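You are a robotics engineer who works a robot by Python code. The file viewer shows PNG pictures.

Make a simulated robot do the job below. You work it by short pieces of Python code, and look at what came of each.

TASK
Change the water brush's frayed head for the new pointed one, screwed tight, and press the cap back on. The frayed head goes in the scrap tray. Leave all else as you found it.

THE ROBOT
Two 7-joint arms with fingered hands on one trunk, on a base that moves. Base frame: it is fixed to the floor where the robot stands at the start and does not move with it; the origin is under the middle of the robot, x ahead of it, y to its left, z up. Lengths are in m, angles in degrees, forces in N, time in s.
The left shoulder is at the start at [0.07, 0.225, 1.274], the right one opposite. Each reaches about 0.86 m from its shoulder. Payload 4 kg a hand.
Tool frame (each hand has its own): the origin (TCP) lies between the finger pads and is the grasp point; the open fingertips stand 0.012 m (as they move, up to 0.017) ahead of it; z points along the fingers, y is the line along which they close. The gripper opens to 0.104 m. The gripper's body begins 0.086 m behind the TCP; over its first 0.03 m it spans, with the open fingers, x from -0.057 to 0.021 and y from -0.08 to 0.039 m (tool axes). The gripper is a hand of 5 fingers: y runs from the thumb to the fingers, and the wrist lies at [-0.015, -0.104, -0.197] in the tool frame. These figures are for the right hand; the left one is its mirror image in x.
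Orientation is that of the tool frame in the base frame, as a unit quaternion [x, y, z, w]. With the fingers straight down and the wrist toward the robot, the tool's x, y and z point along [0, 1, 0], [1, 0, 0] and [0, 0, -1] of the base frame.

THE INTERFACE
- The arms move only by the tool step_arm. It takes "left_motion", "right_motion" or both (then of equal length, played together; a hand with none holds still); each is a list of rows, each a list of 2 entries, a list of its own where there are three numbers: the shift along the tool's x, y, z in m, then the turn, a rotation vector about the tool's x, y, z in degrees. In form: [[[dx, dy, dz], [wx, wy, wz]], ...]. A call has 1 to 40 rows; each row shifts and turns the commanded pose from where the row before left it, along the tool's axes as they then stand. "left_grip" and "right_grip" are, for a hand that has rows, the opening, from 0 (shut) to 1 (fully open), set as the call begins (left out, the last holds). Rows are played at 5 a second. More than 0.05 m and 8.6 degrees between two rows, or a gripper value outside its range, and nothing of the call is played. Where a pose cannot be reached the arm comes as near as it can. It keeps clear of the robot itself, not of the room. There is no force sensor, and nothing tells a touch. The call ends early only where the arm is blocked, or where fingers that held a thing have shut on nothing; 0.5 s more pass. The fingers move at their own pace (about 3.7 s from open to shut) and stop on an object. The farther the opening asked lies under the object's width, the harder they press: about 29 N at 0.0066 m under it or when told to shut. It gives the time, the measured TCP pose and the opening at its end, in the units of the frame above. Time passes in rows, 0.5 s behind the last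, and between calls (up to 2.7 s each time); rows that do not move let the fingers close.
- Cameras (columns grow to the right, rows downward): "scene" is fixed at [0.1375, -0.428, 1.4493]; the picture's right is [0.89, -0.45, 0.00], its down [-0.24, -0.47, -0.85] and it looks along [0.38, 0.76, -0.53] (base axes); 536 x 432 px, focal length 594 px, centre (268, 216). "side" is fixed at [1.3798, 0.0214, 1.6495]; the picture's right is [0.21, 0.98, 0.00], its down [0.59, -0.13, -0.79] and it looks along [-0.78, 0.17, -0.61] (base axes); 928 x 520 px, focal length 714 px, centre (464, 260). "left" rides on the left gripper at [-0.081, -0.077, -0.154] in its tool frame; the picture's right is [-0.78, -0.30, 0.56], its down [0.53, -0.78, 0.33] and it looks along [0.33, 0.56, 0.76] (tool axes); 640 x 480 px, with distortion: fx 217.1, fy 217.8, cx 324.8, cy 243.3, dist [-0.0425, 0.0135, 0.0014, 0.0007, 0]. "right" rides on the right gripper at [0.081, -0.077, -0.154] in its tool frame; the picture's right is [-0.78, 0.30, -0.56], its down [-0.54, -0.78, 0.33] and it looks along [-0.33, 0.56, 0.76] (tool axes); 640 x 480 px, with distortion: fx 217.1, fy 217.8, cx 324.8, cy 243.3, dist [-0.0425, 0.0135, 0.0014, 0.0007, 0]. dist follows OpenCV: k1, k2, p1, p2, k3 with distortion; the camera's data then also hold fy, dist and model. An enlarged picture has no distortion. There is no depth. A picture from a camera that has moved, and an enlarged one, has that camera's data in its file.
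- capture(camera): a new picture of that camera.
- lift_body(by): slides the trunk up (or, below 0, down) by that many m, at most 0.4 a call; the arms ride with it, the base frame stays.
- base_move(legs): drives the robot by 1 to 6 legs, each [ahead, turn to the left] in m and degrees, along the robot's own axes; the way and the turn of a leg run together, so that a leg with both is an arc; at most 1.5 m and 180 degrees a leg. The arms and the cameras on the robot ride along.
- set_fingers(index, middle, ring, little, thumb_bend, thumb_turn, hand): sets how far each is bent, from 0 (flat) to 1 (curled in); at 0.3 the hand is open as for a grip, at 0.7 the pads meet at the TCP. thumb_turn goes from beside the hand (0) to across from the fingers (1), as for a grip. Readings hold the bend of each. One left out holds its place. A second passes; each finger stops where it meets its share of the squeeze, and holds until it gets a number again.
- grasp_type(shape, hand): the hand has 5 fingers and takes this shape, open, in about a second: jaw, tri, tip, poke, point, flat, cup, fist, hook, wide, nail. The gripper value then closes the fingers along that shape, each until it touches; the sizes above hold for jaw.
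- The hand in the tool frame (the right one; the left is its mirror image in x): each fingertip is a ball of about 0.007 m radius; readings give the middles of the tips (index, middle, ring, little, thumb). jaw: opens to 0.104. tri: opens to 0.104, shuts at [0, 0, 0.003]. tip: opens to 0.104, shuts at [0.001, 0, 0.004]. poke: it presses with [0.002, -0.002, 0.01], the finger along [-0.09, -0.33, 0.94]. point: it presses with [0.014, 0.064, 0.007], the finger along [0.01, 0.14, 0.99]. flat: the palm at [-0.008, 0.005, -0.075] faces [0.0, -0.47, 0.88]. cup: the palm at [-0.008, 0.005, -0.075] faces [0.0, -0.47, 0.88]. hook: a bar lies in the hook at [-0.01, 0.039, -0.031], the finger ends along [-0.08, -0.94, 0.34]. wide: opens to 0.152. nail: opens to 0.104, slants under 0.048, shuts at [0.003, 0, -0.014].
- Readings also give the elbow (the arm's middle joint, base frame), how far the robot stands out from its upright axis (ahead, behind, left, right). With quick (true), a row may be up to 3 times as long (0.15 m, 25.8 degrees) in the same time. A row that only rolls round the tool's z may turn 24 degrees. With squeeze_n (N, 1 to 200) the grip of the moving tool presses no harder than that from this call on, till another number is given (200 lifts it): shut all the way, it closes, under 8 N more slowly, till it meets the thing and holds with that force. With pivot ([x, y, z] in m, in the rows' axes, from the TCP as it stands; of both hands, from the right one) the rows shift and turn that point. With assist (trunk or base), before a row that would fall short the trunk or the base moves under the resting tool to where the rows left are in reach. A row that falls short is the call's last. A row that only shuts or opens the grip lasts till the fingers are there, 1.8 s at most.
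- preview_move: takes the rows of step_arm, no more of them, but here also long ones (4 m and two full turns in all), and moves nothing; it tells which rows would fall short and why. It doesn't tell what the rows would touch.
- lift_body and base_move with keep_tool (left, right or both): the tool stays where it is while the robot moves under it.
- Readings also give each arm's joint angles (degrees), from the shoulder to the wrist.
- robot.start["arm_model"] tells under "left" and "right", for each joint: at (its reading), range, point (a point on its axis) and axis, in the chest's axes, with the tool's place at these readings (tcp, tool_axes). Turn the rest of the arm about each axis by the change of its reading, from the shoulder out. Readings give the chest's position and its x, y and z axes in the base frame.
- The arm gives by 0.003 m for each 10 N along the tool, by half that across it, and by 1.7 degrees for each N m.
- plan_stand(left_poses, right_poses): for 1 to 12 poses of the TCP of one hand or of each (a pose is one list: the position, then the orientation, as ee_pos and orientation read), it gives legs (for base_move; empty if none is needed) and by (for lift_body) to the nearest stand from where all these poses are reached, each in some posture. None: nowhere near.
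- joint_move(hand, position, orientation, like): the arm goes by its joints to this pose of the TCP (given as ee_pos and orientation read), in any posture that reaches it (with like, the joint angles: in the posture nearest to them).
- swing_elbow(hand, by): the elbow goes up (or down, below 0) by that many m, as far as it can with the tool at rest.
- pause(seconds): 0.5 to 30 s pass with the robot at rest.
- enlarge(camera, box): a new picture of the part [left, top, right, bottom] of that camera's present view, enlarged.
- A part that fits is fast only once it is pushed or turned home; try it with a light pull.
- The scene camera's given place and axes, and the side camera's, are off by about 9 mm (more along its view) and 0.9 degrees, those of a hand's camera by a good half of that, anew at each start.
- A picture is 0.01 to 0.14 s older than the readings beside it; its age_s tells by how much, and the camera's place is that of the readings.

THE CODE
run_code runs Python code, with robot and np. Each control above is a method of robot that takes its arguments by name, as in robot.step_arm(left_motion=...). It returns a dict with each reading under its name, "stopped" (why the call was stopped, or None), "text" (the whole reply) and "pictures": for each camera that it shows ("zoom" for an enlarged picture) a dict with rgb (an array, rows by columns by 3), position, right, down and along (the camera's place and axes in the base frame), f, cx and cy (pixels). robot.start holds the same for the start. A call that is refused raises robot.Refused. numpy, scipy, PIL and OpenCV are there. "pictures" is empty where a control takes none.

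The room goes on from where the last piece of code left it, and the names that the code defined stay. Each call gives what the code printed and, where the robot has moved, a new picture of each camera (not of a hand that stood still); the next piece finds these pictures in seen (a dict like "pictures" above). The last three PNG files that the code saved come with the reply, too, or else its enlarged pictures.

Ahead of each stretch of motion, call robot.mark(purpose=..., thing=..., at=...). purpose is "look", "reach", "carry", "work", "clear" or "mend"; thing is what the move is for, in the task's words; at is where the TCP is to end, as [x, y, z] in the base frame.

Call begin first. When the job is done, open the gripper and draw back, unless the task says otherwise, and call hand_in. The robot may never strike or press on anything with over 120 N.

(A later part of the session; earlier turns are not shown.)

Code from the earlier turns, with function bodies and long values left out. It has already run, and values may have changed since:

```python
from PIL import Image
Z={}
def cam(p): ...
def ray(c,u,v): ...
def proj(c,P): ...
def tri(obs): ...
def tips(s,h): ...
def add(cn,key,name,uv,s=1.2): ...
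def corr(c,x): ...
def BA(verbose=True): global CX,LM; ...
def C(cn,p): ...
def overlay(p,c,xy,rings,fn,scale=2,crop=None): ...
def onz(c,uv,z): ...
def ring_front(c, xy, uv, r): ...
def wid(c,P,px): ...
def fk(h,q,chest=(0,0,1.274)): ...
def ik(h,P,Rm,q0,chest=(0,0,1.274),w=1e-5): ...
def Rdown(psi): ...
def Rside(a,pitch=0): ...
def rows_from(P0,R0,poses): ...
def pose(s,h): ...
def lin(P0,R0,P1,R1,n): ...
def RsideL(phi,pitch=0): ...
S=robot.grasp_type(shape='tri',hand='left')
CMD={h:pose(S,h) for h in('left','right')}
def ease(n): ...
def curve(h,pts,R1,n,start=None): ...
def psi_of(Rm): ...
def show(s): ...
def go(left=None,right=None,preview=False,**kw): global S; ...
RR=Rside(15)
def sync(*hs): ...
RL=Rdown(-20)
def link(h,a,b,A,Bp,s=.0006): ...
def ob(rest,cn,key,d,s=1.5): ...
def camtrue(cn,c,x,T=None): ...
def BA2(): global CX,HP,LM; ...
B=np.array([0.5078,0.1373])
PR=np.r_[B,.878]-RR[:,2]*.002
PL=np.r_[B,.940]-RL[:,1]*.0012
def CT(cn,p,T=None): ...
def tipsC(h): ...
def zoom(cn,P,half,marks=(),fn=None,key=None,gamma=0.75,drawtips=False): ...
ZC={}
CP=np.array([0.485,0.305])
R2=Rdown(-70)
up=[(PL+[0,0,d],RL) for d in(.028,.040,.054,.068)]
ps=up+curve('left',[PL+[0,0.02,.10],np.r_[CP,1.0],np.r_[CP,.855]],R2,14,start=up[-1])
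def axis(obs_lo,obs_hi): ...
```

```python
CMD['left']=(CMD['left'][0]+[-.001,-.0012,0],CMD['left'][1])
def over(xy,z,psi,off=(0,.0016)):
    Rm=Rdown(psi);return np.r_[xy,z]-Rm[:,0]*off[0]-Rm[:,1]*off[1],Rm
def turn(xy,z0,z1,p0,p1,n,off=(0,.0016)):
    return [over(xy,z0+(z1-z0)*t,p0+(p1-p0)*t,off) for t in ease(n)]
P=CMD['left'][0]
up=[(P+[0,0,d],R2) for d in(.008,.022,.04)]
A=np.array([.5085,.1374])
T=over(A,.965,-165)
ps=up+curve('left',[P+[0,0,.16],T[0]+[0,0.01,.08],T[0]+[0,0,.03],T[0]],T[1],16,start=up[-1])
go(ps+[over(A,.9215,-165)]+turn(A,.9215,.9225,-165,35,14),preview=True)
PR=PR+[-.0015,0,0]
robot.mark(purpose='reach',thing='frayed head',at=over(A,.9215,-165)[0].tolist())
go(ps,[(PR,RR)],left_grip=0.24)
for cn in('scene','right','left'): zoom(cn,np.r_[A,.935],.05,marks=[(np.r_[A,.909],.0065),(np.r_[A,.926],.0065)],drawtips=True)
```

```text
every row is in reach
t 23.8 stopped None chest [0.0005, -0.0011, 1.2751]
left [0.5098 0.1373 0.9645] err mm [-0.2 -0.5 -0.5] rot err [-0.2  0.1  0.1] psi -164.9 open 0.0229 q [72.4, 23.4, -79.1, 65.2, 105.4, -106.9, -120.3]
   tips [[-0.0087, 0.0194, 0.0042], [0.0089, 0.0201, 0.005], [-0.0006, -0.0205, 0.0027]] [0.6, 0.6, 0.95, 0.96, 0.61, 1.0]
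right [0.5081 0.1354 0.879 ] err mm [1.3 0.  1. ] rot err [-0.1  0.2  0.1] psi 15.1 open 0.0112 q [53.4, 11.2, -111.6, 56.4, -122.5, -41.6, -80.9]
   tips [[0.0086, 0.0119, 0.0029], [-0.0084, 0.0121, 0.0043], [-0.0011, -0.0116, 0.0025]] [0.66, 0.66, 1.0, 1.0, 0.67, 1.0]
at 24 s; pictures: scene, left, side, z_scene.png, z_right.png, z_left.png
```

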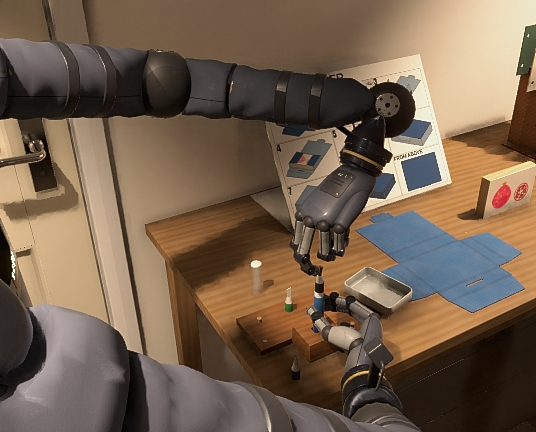

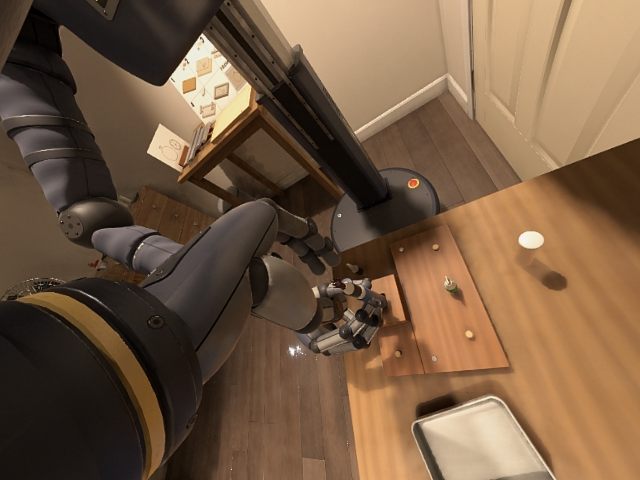

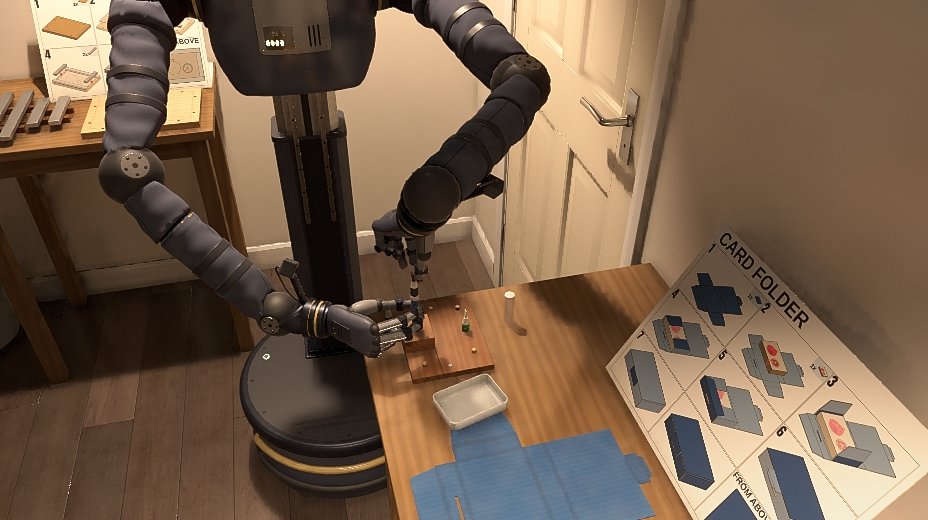

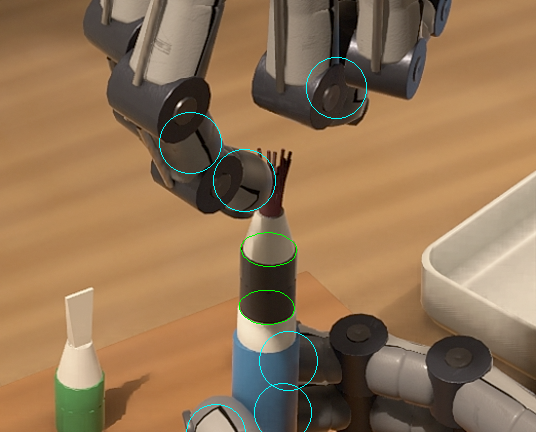

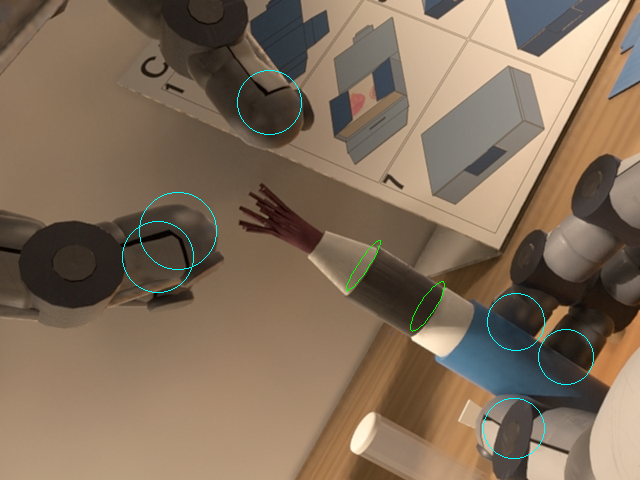

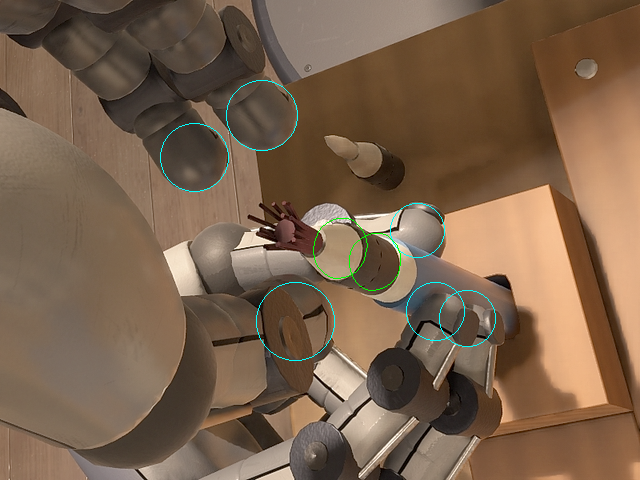

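```python
A=np.array([.5088,.1369])
robot.mark(purpose='reach',thing='frayed head',at=over(A,.9218,-165)[0].tolist())
go([over(A,z,-165) for z in(.957,.945,.933,.925,.9218)])
go([CMD['left']]*3,[CMD['right']]*3,left_grip=0,right_grip=0,squeeze_n=20)
mh=[(np.r_[A,.909],.0065),(np.r_[A,.926],.0065)]
for cn in('scene','right','left'): zoom(cn,np.r_[A,.925],.045,marks=mh)
```

```text
t 25.3 stopped None chest [0.0003, -0.0008, 1.2749]
left [0.5086 0.1359 0.92  ] err mm [-1.7 -1.4 -1.8] rot err [-0.1  0.2  0.1] psi -164.9 open 0.0229 q [68.9, 21.4, -80.0, 60.7, 102.2, -104.2, -124.3]
   tips [[-0.0087, 0.0194, 0.0042], [0.0089, 0.0201, 0.005], [-0.0006, -0.0205, 0.0027]] [0.6, 0.6, 0.95, 0.96, 0.61, 1.0]
right [0.5077 0.1356 0.8788] err mm [0.9 0.2 0.8] rot err [-0.3  0.2  0.1] psi 15.1 open 0.0112 q [53.4, 11.2, -111.6, 56.4, -122.5, -41.6, -80.9]
   tips [[0.0086, 0.0119, 0.0029], [-0.0084, 0.0121, 0.0043], [-0.0011, -0.0116, 0.0025]] [0.66, 0.66, 1.0, 1.0, 0.67, 1.0]
t 27.1 stopped None chest [0.0003, -0.0008, 1.2749]
left [0.5087 0.1361 0.9197] err mm [-1.6 -1.2 -2.1] rot err [-0.1  0.2  0.3] psi -164.7 open 0.0017 q [68.9, 21.4, -80.0, 60.6, 102.2, -104.2, -124.3]
   tips [[-0.0089, 0.0074, 0.0058], [0.0102, 0.0055, 0.0033], [0.0013, -0.0099, 0.0028]] [0.68, 0.7, 0.99, 1.0, 0.68, 1.0]
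right [0.5084 0.1361 0.8791] err mm [1.6 0.7 1.1] rot err [-0.1  0.1  0.1] psi 15.1 open 0.01 q [53.4, 11.2, -111.6, 56.5, -122.5, -41.7, -81.0]
   tips [[0.0089, 0.0128, 0.004], [-0.0084, 0.0121, 0.0043], [0.0002, -0.0121, 0.0029]] [0.66, 0.66, 1.0, 1.0, 0.67, 1.0]
at 27 s; pictures: scene, left, side, z_scene.png, z_right.png, z_left.png
```

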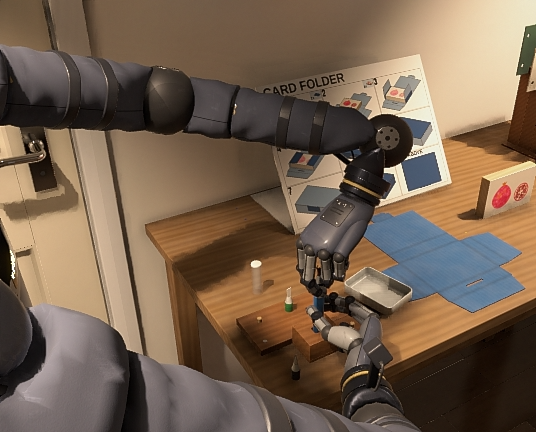

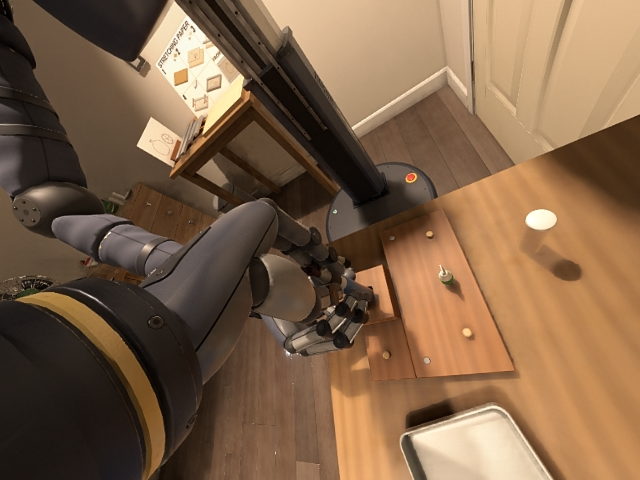

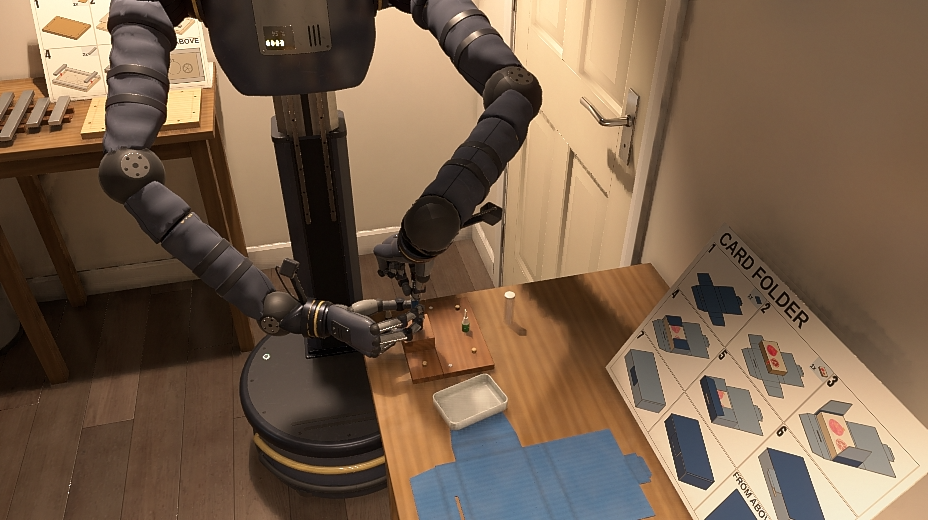

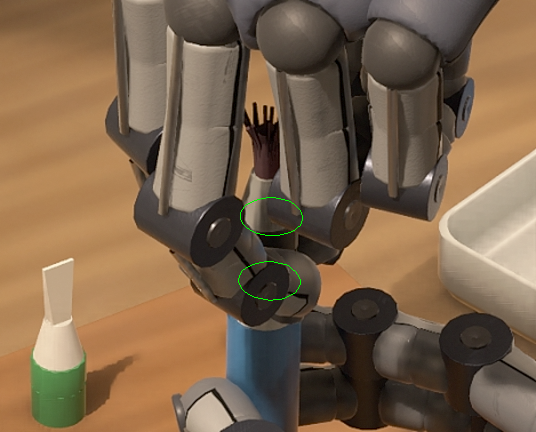

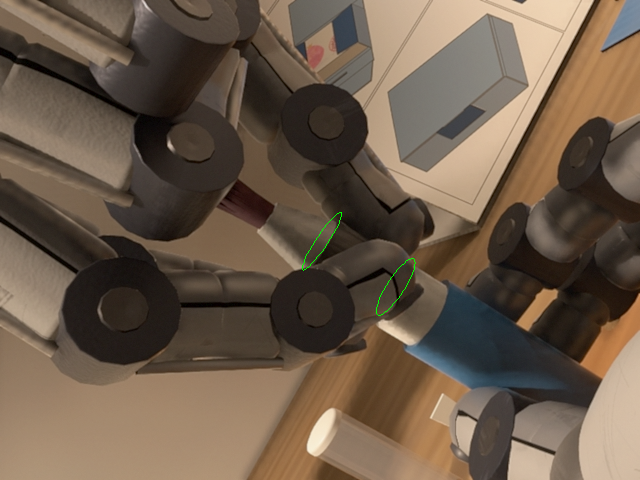

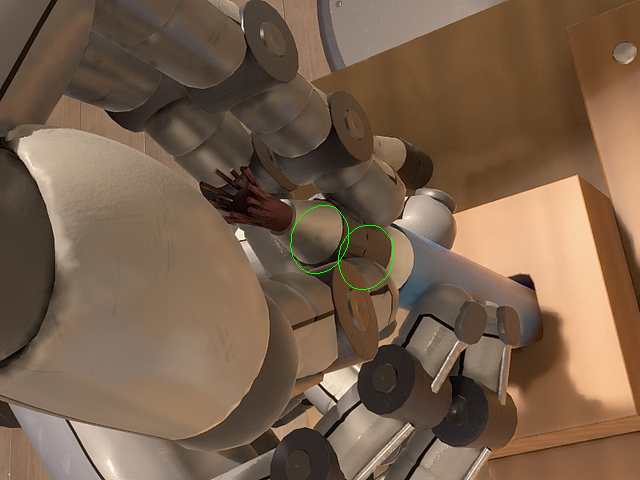

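```python
robot.mark(purpose='work',thing='frayed head',at=over(A,.9228,35)[0].tolist())
go(turn(A,.9218,.9228,-165,35,18))
for cn in('scene','right','side'): zoom(cn,np.r_[A,.925],.04,marks=mh[:1])
```

```text
t 31.2 stopped None chest [0.0007, -0.001, 1.2749]
left [0.5075 0.1336 0.9202] err mm [ 0.  -2.4 -2.6] rot err [-0.2 -0.2  0.1] psi 35.1 open 0.0 q [45.9, 29.1, -66.6, 110.0, 16.2, -106.9, 95.2]
   tips [[-0.0072, -0.0013, 0.0025], [0.011, 0.0066, 0.0053], [0.0109, 0.003, -0.0021]] [0.72, 0.7, 1.0, 1.0, 0.75, 1.0]
right [0.5087 0.1374 0.8785] err mm [1.9 2.  0.5] rot err [-0.2  0.1 -0. ] psi 15.0 open 0.0102 q [53.5, 11.0, -111.5, 56.4, -122.4, -41.5, -80.9]
   tips [[0.0089, 0.0146, 0.0041], [-0.0084, 0.0121, 0.0043], [0.0002, -0.0106, 0.0025]] [0.65, 0.66, 1.0, 1.0, 0.67, 1.0]
at 31 s; pictures: scene, left, side, z_scene.png, z_right.png, z_side.png
```

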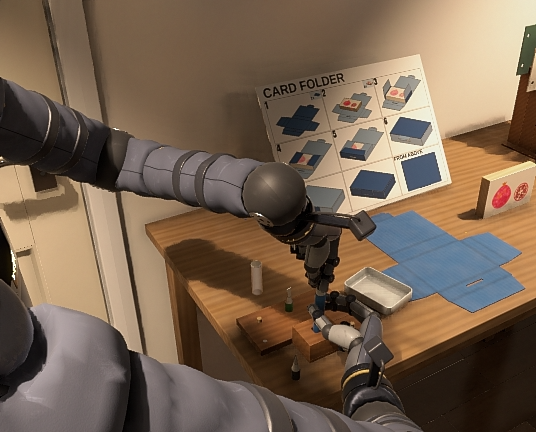

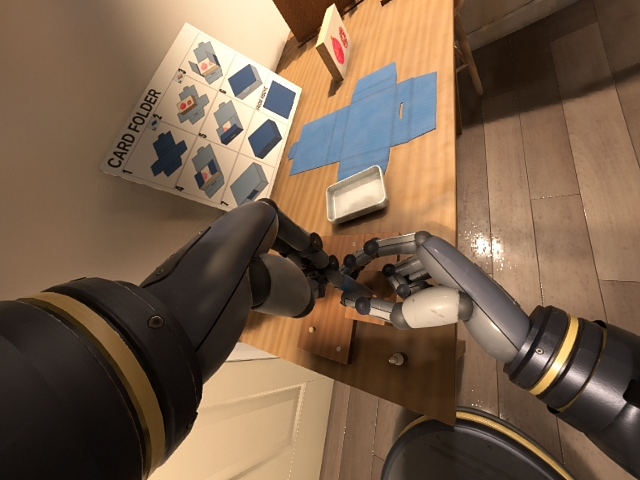

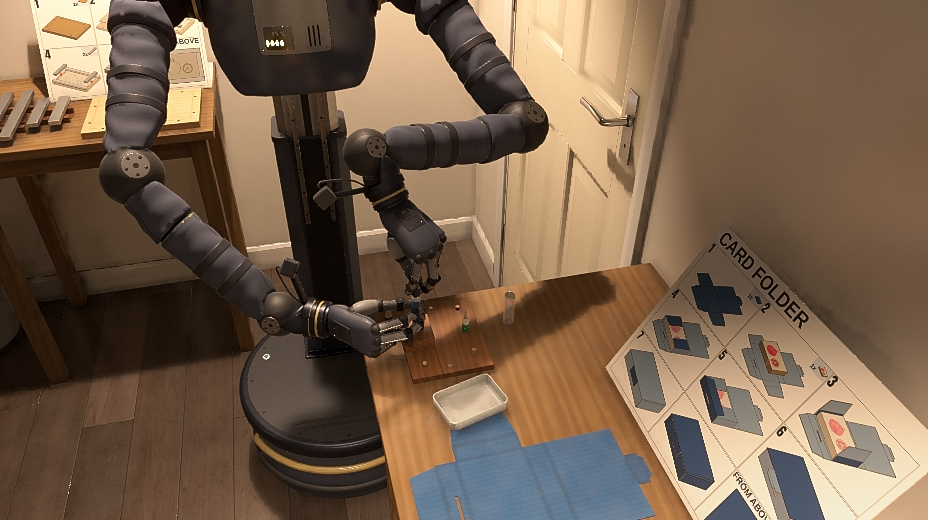

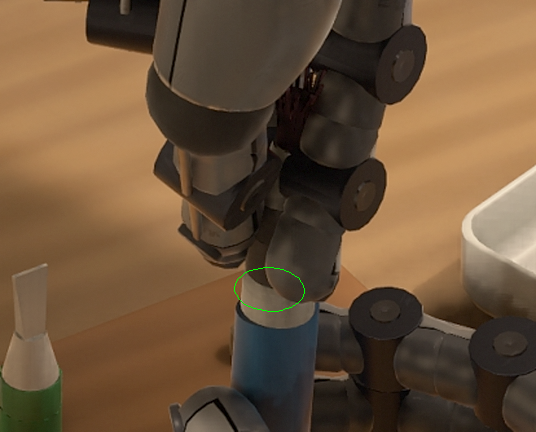

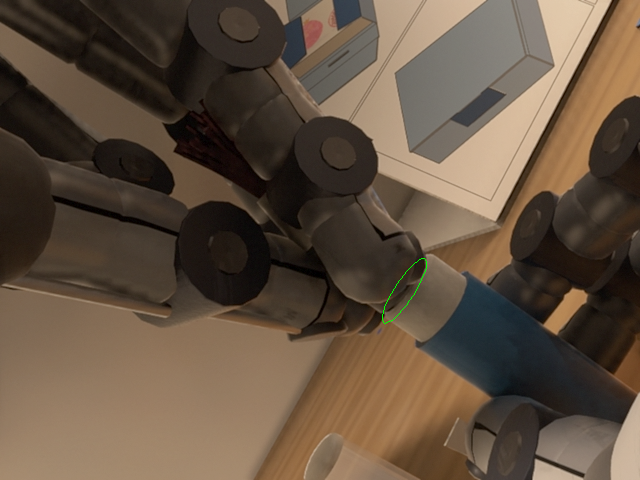

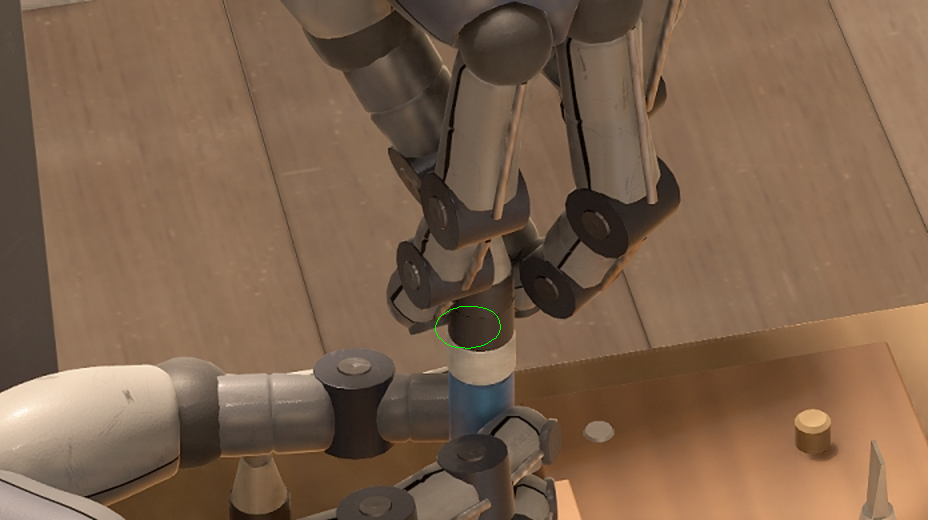

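```python
robot.mark(purpose='mend',thing='frayed head',at=CMD['left'][0].tolist())
go([CMD['left']]*2,left_grip=0.27)
for cn in('scene','right','side'): zoom(cn,np.r_[B,.925],.045,key=cn+'h2',gamma=.55)
```

```text
t 33.1 stopped None chest [0.0002, -0.0008, 1.2749]
left [0.5067 0.1367 0.9228] err mm [-0.8  0.7  0. ] rot err [ 0.   0.  -0.1] psi 34.9 open 0.031 q [45.9, 29.3, -66.5, 110.1, 16.3, -106.9, 94.9]
   tips [[-0.0095, 0.0201, 0.0039], [0.0096, 0.0209, 0.0038], [-0.0001, -0.021, 0.0033]] [0.59, 0.59, 0.95, 0.96, 0.58, 1.0]
right [0.5085 0.1362 0.8785] err mm [1.7 0.8 0.5] rot err [-0.3  0.2  0.1] psi 15.1 open 0.0105 q [53.4, 11.2, -111.6, 56.5, -122.4, -41.6, -80.9]
   tips [[0.008, 0.0125, 0.0026], [-0.0099, 0.0116, 0.0031], [-0.0007, -0.0124, 0.0031]] [0.67, 0.67, 1.0, 1.0, 0.67, 1.0]
at 33 s; pictures: scene, left, side, z_scene.png, z_right.png, z_side.png
```

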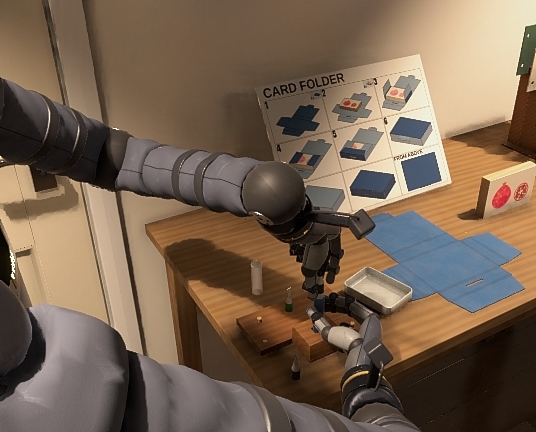

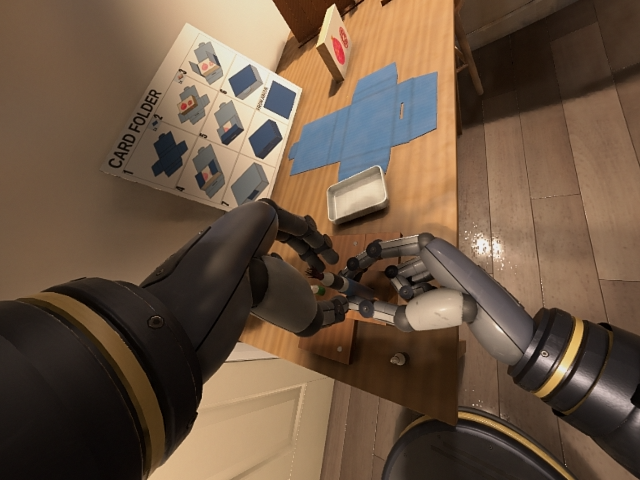

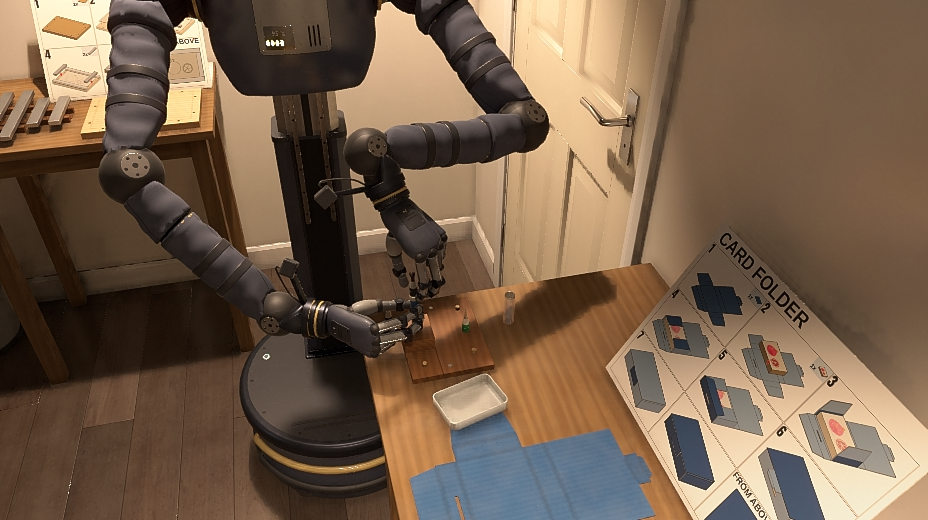

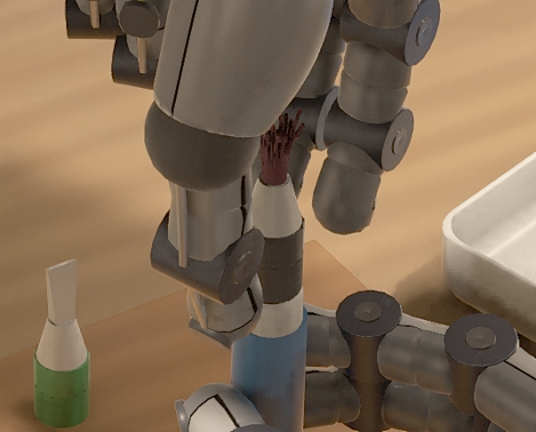

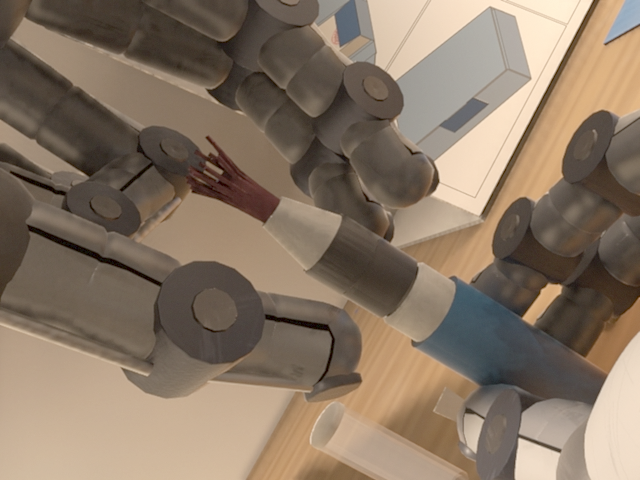

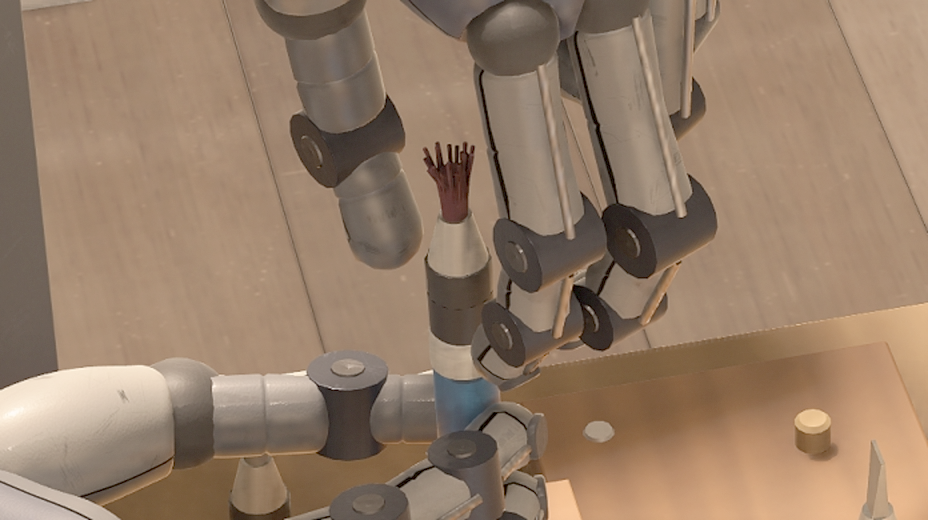

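```python
for cn in('right','left'): zoom(cn,np.r_[B,.922],.026,key=cn+'g',gamma=.55)
ims=[]
for k,box in(('sideh',(410,130,530,440)),('sideh2',(400,130,520,440)),('sceneh',(220,90,340,400)),('sceneh2',(215,90,335,400))):
    im=Image.fromarray(Z[k]['rgb']).crop(box);ims.append(np.array(im.resize((360,930),Image.LANCZOS).point(lambda v:255*(v/255)**.6)))
Image.fromarray(np.hstack(ims)).save('cmp.png')
axis([(ZC['sceneh2'],(271,319)),(ZC['righth2'],(433.5,311)),(ZC['sideh2'],(465,359))],[(ZC['sceneh2'],(274,177)),(ZC['righth2'],(273,211)),(ZC['sideh2'],(455,214))])
```

```text
lo [0.5075 0.136  0.8999] [0.0005, 0.0005, 0.0002] hi [0.5073 0.1357 0.9371] [0.0005, 0.0004, 0.0001] tilt x,y deg [-0.4 -0.5]
at 33 s; pictures: z_right.png, z_left.png, cmp.png
```

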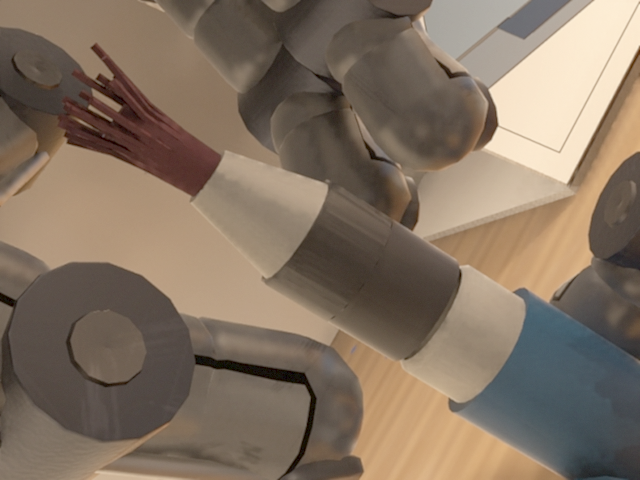

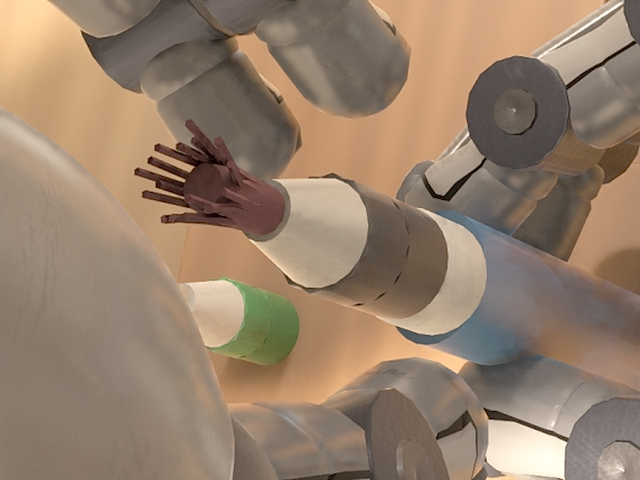

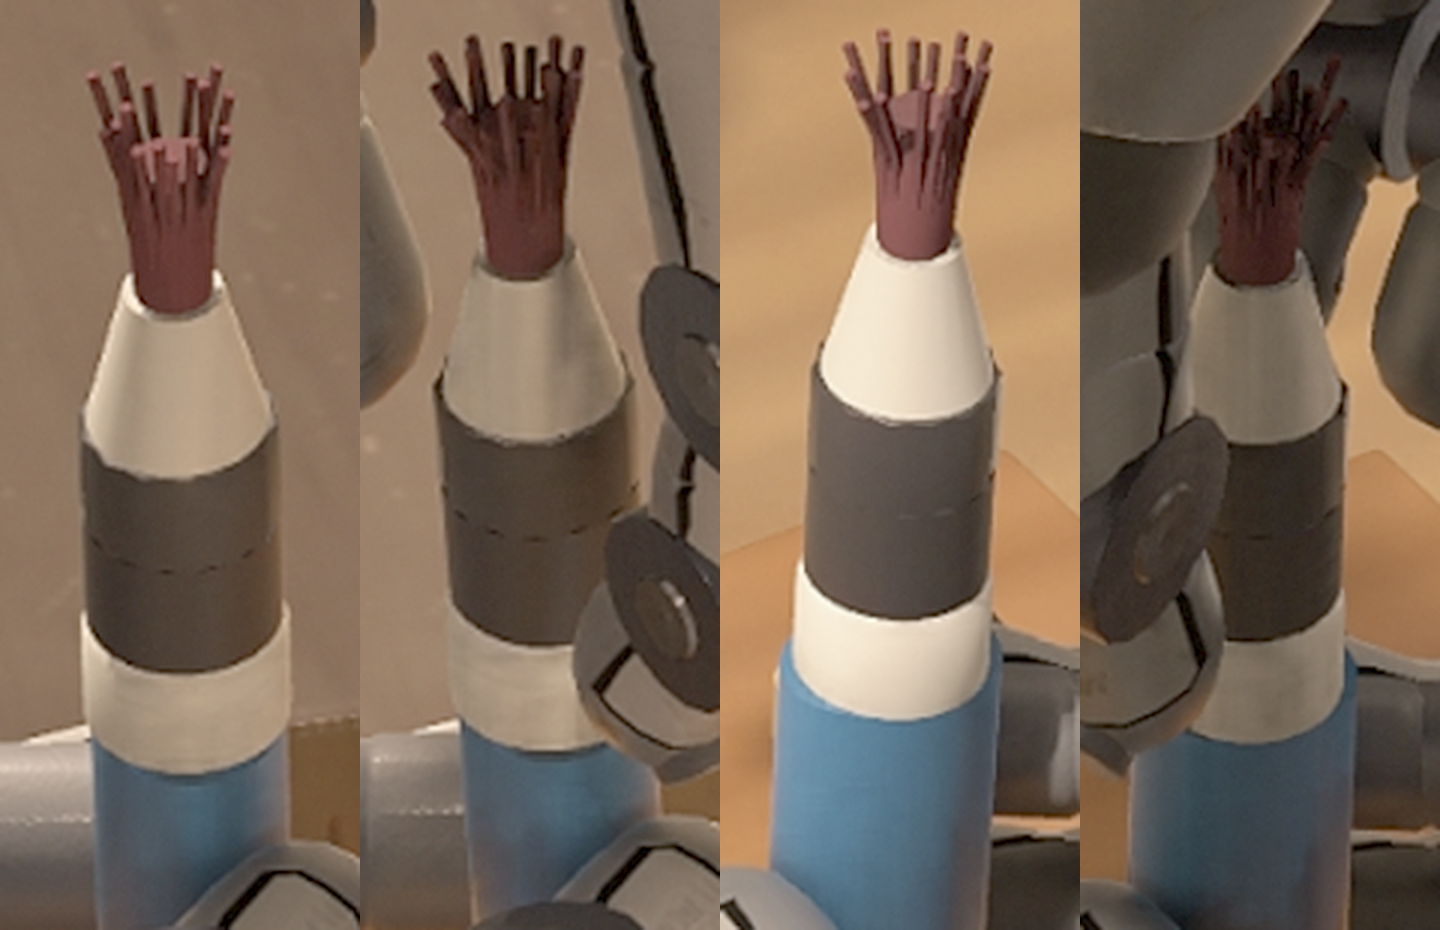

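```python
A2=np.array([.5078,.1362])
robot.mark(purpose='reach',thing='frayed head',at=[A2[0],A2[1],.923])
go([over(A+(A2-A)*t,.9228+(.972-.9228)*min(1,t*1.3),35-200*t) for t in ease(13)])
S=robot.grasp_type(shape='tip',hand='left');show(S)
OFF=(-.001,0)
go([over(A2,.972-(.972-.9235)*t,-165,OFF) for t in ease(12)],left_grip=0.24)
for cn in('scene','right','left'): zoom(cn,np.r_[A2,.925],.04,marks=[(np.r_[A2,.909],.0065),(np.r_[A2,.926],.0065)],drawtips=True)
```

```text
Traceback (most recent call last):
  File "code28", line 4, in <module>
    go([over(A+(A2-A)*t,.9228+(.972-.9228)*min(1,t*1.3),35-200*t) for t in ease(13)])
    ~~^^^^^^^^^^^^^^^^^^^^^^^^^^^^^^^^^^^^^^^^^^^^^^^^^^^^^^^^^^^^^^^^^^^^^^^^^^^^^^^
  File "code13", line 27, in go
    S=robot.step_arm(**a,**kw)
Refused: row 1 steps farther than a row can; nothing moved
at 33 s; pictures: scene, side
```

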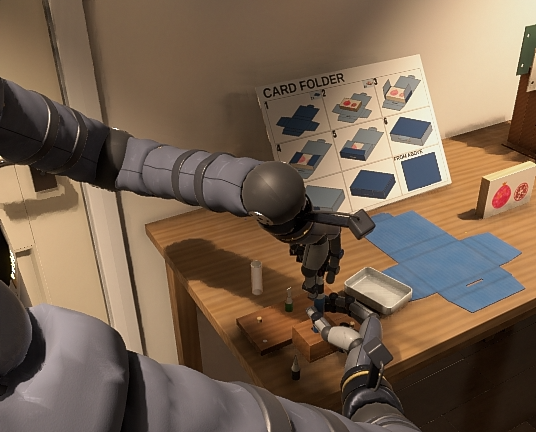

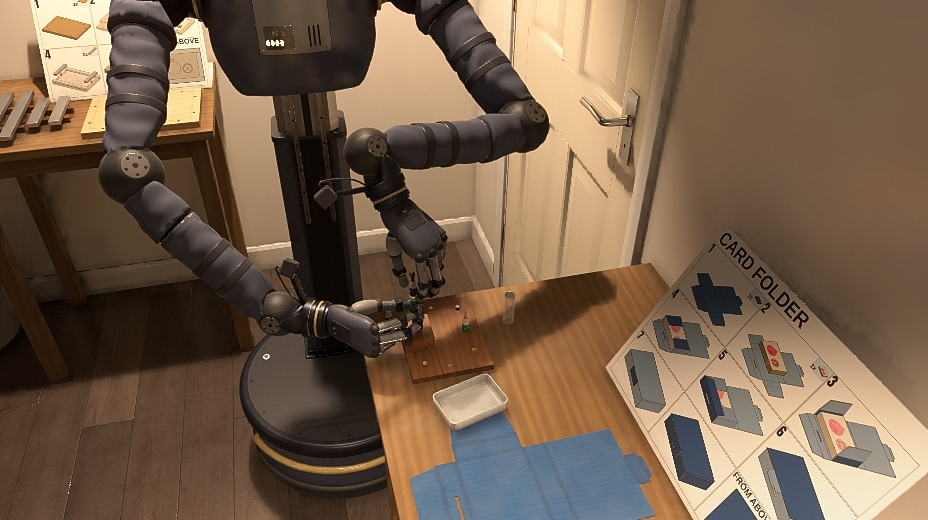

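```python
OFF=(-.001,0)
robot.mark(purpose='reach',thing='frayed head',at=[A2[0],A2[1],.9235])
go([over(A2,z,p,OFF) for z,p in((.931,30),(.946,22),(.962,14),(.972,6))])
S=robot.grasp_type(shape='tip',hand='left');show(S)
n=21
go([over(A2,.972-(.972-.9235)*e,6-171*(i+1)/n,OFF) for i,e in enumerate(ease(n))],left_grip=0.24)
for cn in('scene','right','left'): zoom(cn,np.r_[A2,.925],.04,marks=[(np.r_[A2,.909],.0065),(np.r_[A2,.926],.0065)],drawtips=True)
```

```text
t 34.5 stopped None chest [0.0012, -0.0005, 1.2732]
left [0.5072 0.1375 0.9718] err mm [-0.5  0.3 -0.2] rot err [-0.1  0.1 -0.2] psi 5.8 open 0.031 q [51.5, 40.0, -65.2, 119.5, 28.1, -91.3, 71.9]
   tips [[-0.0095, 0.0201, 0.0039], [0.0096, 0.0209, 0.0038], [-0.0001, -0.021, 0.0033]] [0.59, 0.59, 0.95, 0.96, 0.58, 1.0]
right [0.5085 0.1362 0.8785] err mm [1.7 0.8 0.5] rot err [-0.3  0.2  0.1] psi 15.1 open 0.0106 q [53.5, 11.3, -111.5, 56.8, -122.4, -41.4, -81.0]
   tips [[0.008, 0.0125, 0.0026], [-0.0099, 0.0116, 0.0031], [-0.0007, -0.0124, 0.0031]] [0.67, 0.67, 1.0, 1.0, 0.66, 1.0]
t 35.4 stopped None chest [0.0011, -0.0002, 1.2732]
left [0.507  0.1377 0.9718] err mm [-0.7  0.5 -0.2] rot err [-0.2  0.2 -0.1] psi 5.9 open 0.0989 q [51.4, 39.9, -65.1, 119.5, 28.1, -91.3, 72.0]
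   tips [[-0.0008, 0.0582, 0.0032], [0.0086, -0.0036, -0.0442], [-0.0002, -0.0575, 0.0017]] [0.31, 0.91, 0.95, 0.96, 0.33, 0.98]
right [0.5085 0.1363 0.8785] err mm [1.7 0.9 0.5] rot err [-0.3  0.2  0.1] psi 15.1 open 0.0106 q [53.5, 11.3, -111.5, 56.7, -122.4, -41.4, -81.0]
   tips [[0.008, 0.0125, 0.0026], [-0.0099, 0.0116, 0.0031], [-0.0007, -0.0124, 0.0031]] [0.67, 0.67, 1.0, 1.0, 0.66, 1.0]
t 40.1 stopped None chest [0.0013, -0.0006, 1.2733]
left [0.508  0.1354 0.9224] err mm [-0.1  0.2 -1.1] rot err [-0.4  0.   0.3] psi -164.7 open 0.0238 q [68.1, 22.0, -78.0, 62.4, 101.1, -104.8, -123.2]
   tips [[0.0001, 0.0188, 0.0047], [0.0093, -0.0036, -0.0471], [0.0001, -0.0208, 0.003]] [0.6, 0.93, 0.95, 0.96, 0.61, 1.0]
right [0.5086 0.1361 0.8784] err mm [1.8 0.7 0.4] rot err [-0.1  0.2  0.1] psi 15.1 open 0.0101 q [53.5, 11.3, -111.5, 56.7, -122.4, -41.5, -81.0]
   tips [[0.0087, 0.0123, 0.0035], [-0.0099, 0.0116, 0.0031], [-0.0007, -0.0124, 0.0031]] [0.67, 0.67, 1.0, 1.0, 0.67, 1.0]
at 40 s; pictures: scene, left, side, z_scene.png, z_right.png, z_left.png
```

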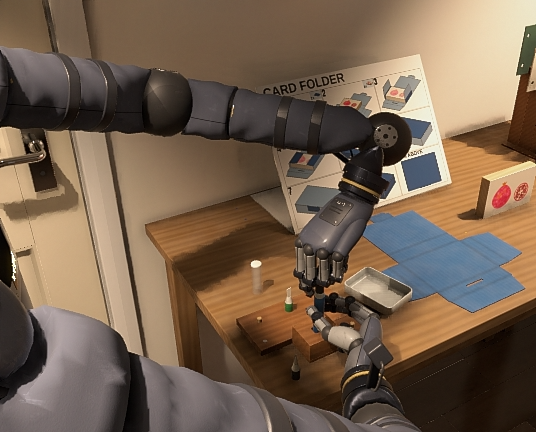

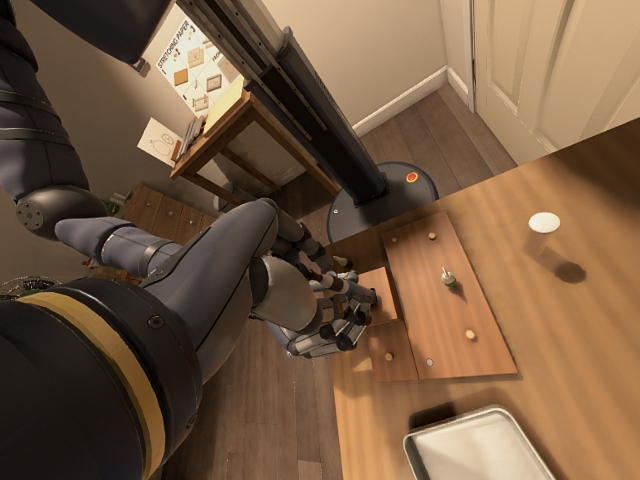

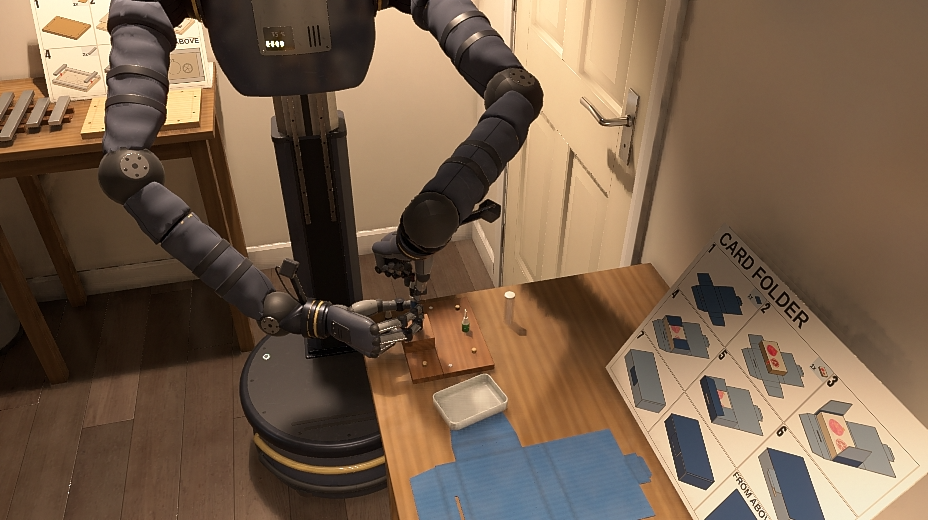

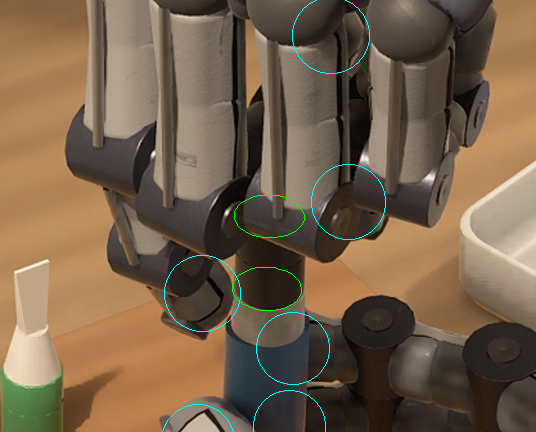

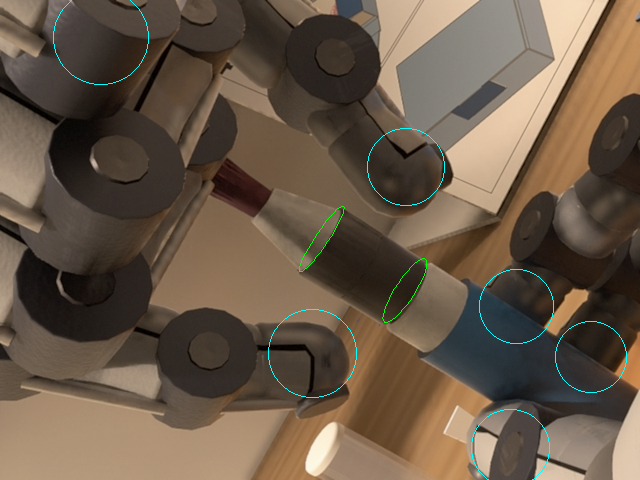

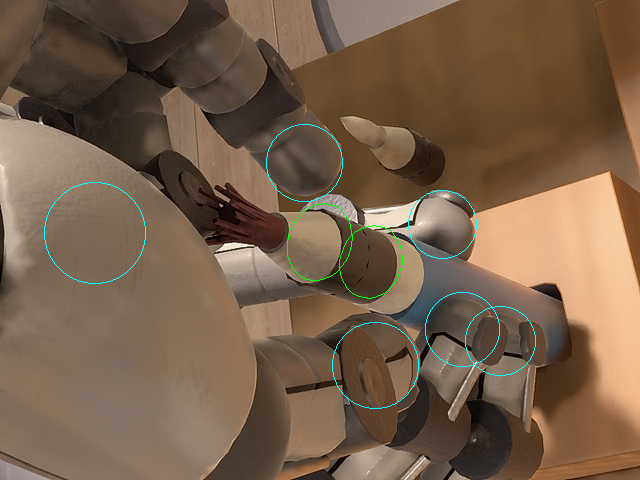

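```python
OFF=(-.0005,0)
robot.mark(purpose='work',thing='frayed head',at=over(A2,.9242,35,OFF)[0].tolist())
go([over(A2,.9235,-165,OFF)]*3,left_grip=0,squeeze_n=12)
if S['left_opening']>.007:
    go(turn(A2,.9235,.9245,-165,35,16,OFF))
for cn in('side','right','left'): zoom(cn,np.r_[A2,.925],.035,gamma=.55)
```

```text
t 42.0 stopped None chest [0.0012, -0.0002, 1.2734]
left [0.508  0.1354 0.9225] err mm [ 0.1 -0.3 -1. ] rot err [-0.3  0.  -0. ] psi -165.0 open 0.007 q [68.1, 21.8, -78.1, 62.2, 101.0, -105.0, -123.4]
   tips [[-0.0012, 0.011, 0.0044], [0.0083, -0.0026, -0.0559], [-0.0006, -0.0128, 0.0034]] [0.66, 0.99, 1.0, 1.0, 0.67, 1.0]
right [0.5085 0.1362 0.8785] err mm [1.7 0.8 0.5] rot err [-0.2  0.   0.1] psi 15.1 open 0.0101 q [53.5, 11.3, -111.5, 56.7, -122.4, -41.5, -81.1]
   tips [[0.0087, 0.0123, 0.0035], [-0.0099, 0.0116, 0.0031], [-0.0007, -0.0124, 0.0031]] [0.67, 0.67, 1.0, 1.0, 0.67, 1.0]
at 42 s; pictures: scene, left, side, z_side.png, z_right.png, z_left.png
```

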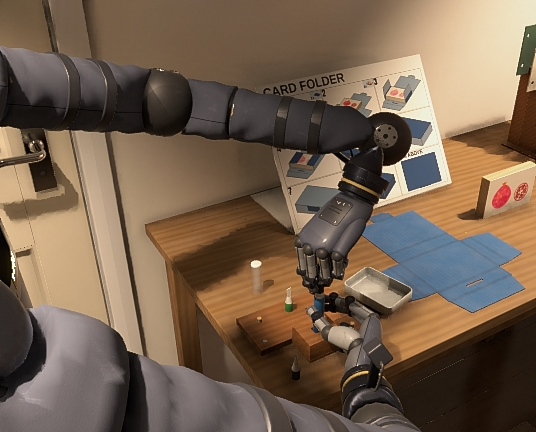

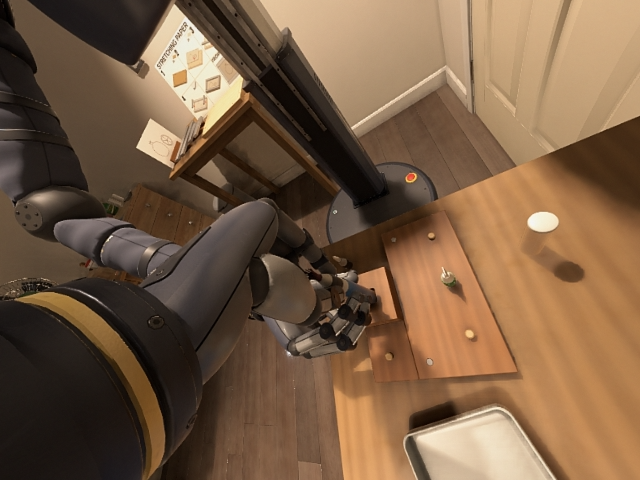

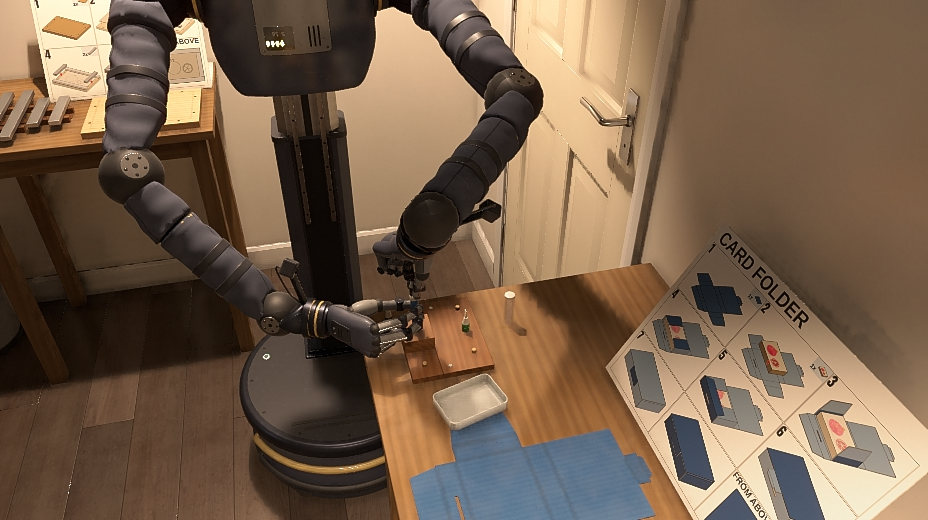

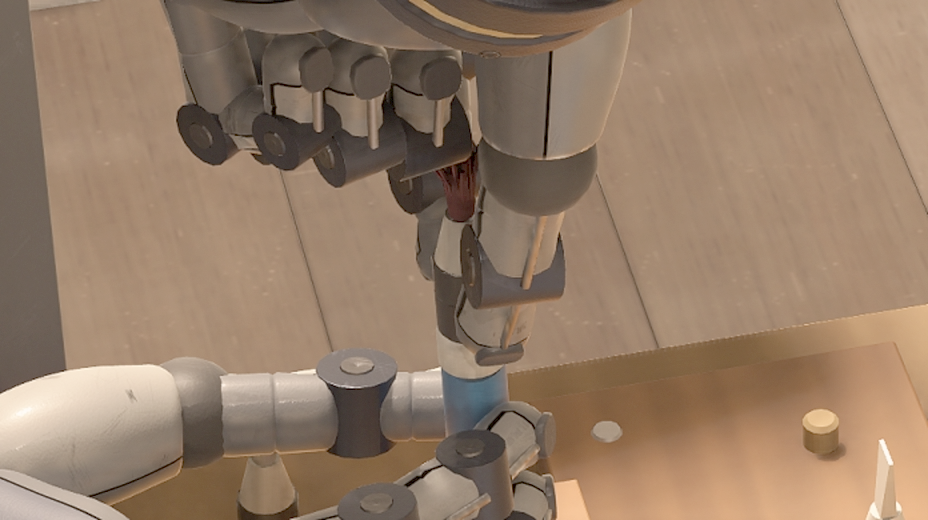

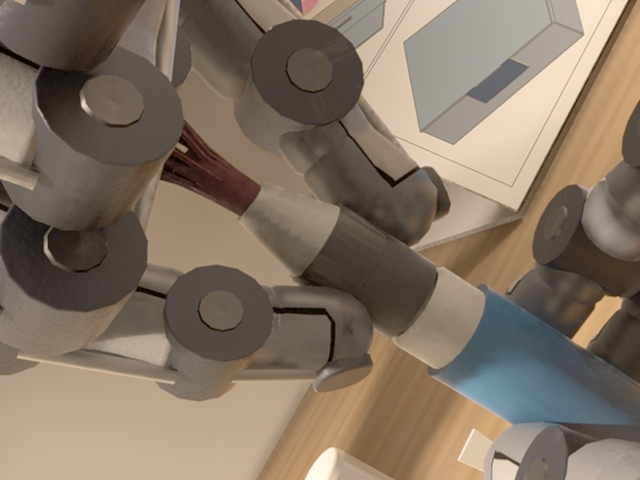

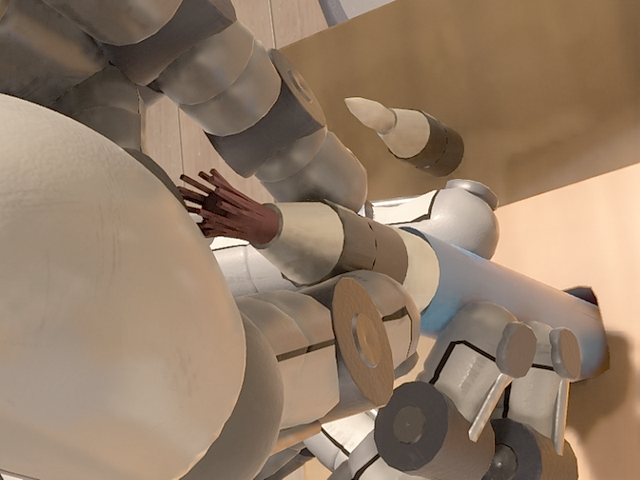

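```python
Z['pinchref']=Z['left']
OFF=(-.0005,-.0003)
go(turn(A2,.9235,.9245,-165,35,16,OFF))
for cn in('side','right','left'): zoom(cn,np.r_[A2,.925],.035,gamma=.55)
```

```text
t 45.6 stopped None chest [0.0015, -0.0005, 1.2734]
left [0.5074 0.1379 0.9247] err mm [-0.4  1.1  0.2] rot err [-0.2  0.2  0.2] psi 35.2 open 0.0075 q [43.9, 28.5, -63.4, 110.2, 14.7, -107.8, 92.6]
   tips [[-0.0012, 0.011, 0.0044], [0.008, -0.0021, -0.0584], [0.0008, -0.0114, 0.0035]] [0.66, 1.0, 1.0, 1.0, 0.67, 1.0]
right [0.5092 0.1362 0.8779] err mm [ 2.4  0.8 -0.1] rot err [-0.3  0.2  0.1] psi 15.1 open 0.01 q [53.5, 11.2, -111.5, 56.7, -122.4, -41.4, -81.1]
   tips [[0.0087, 0.0123, 0.0035], [-0.0099, 0.0116, 0.0031], [-0.0007, -0.0124, 0.0031]] [0.67, 0.67, 1.0, 1.0, 0.67, 1.0]
at 46 s; pictures: scene, left, side, z_side.png, z_right.png, z_left.png
```

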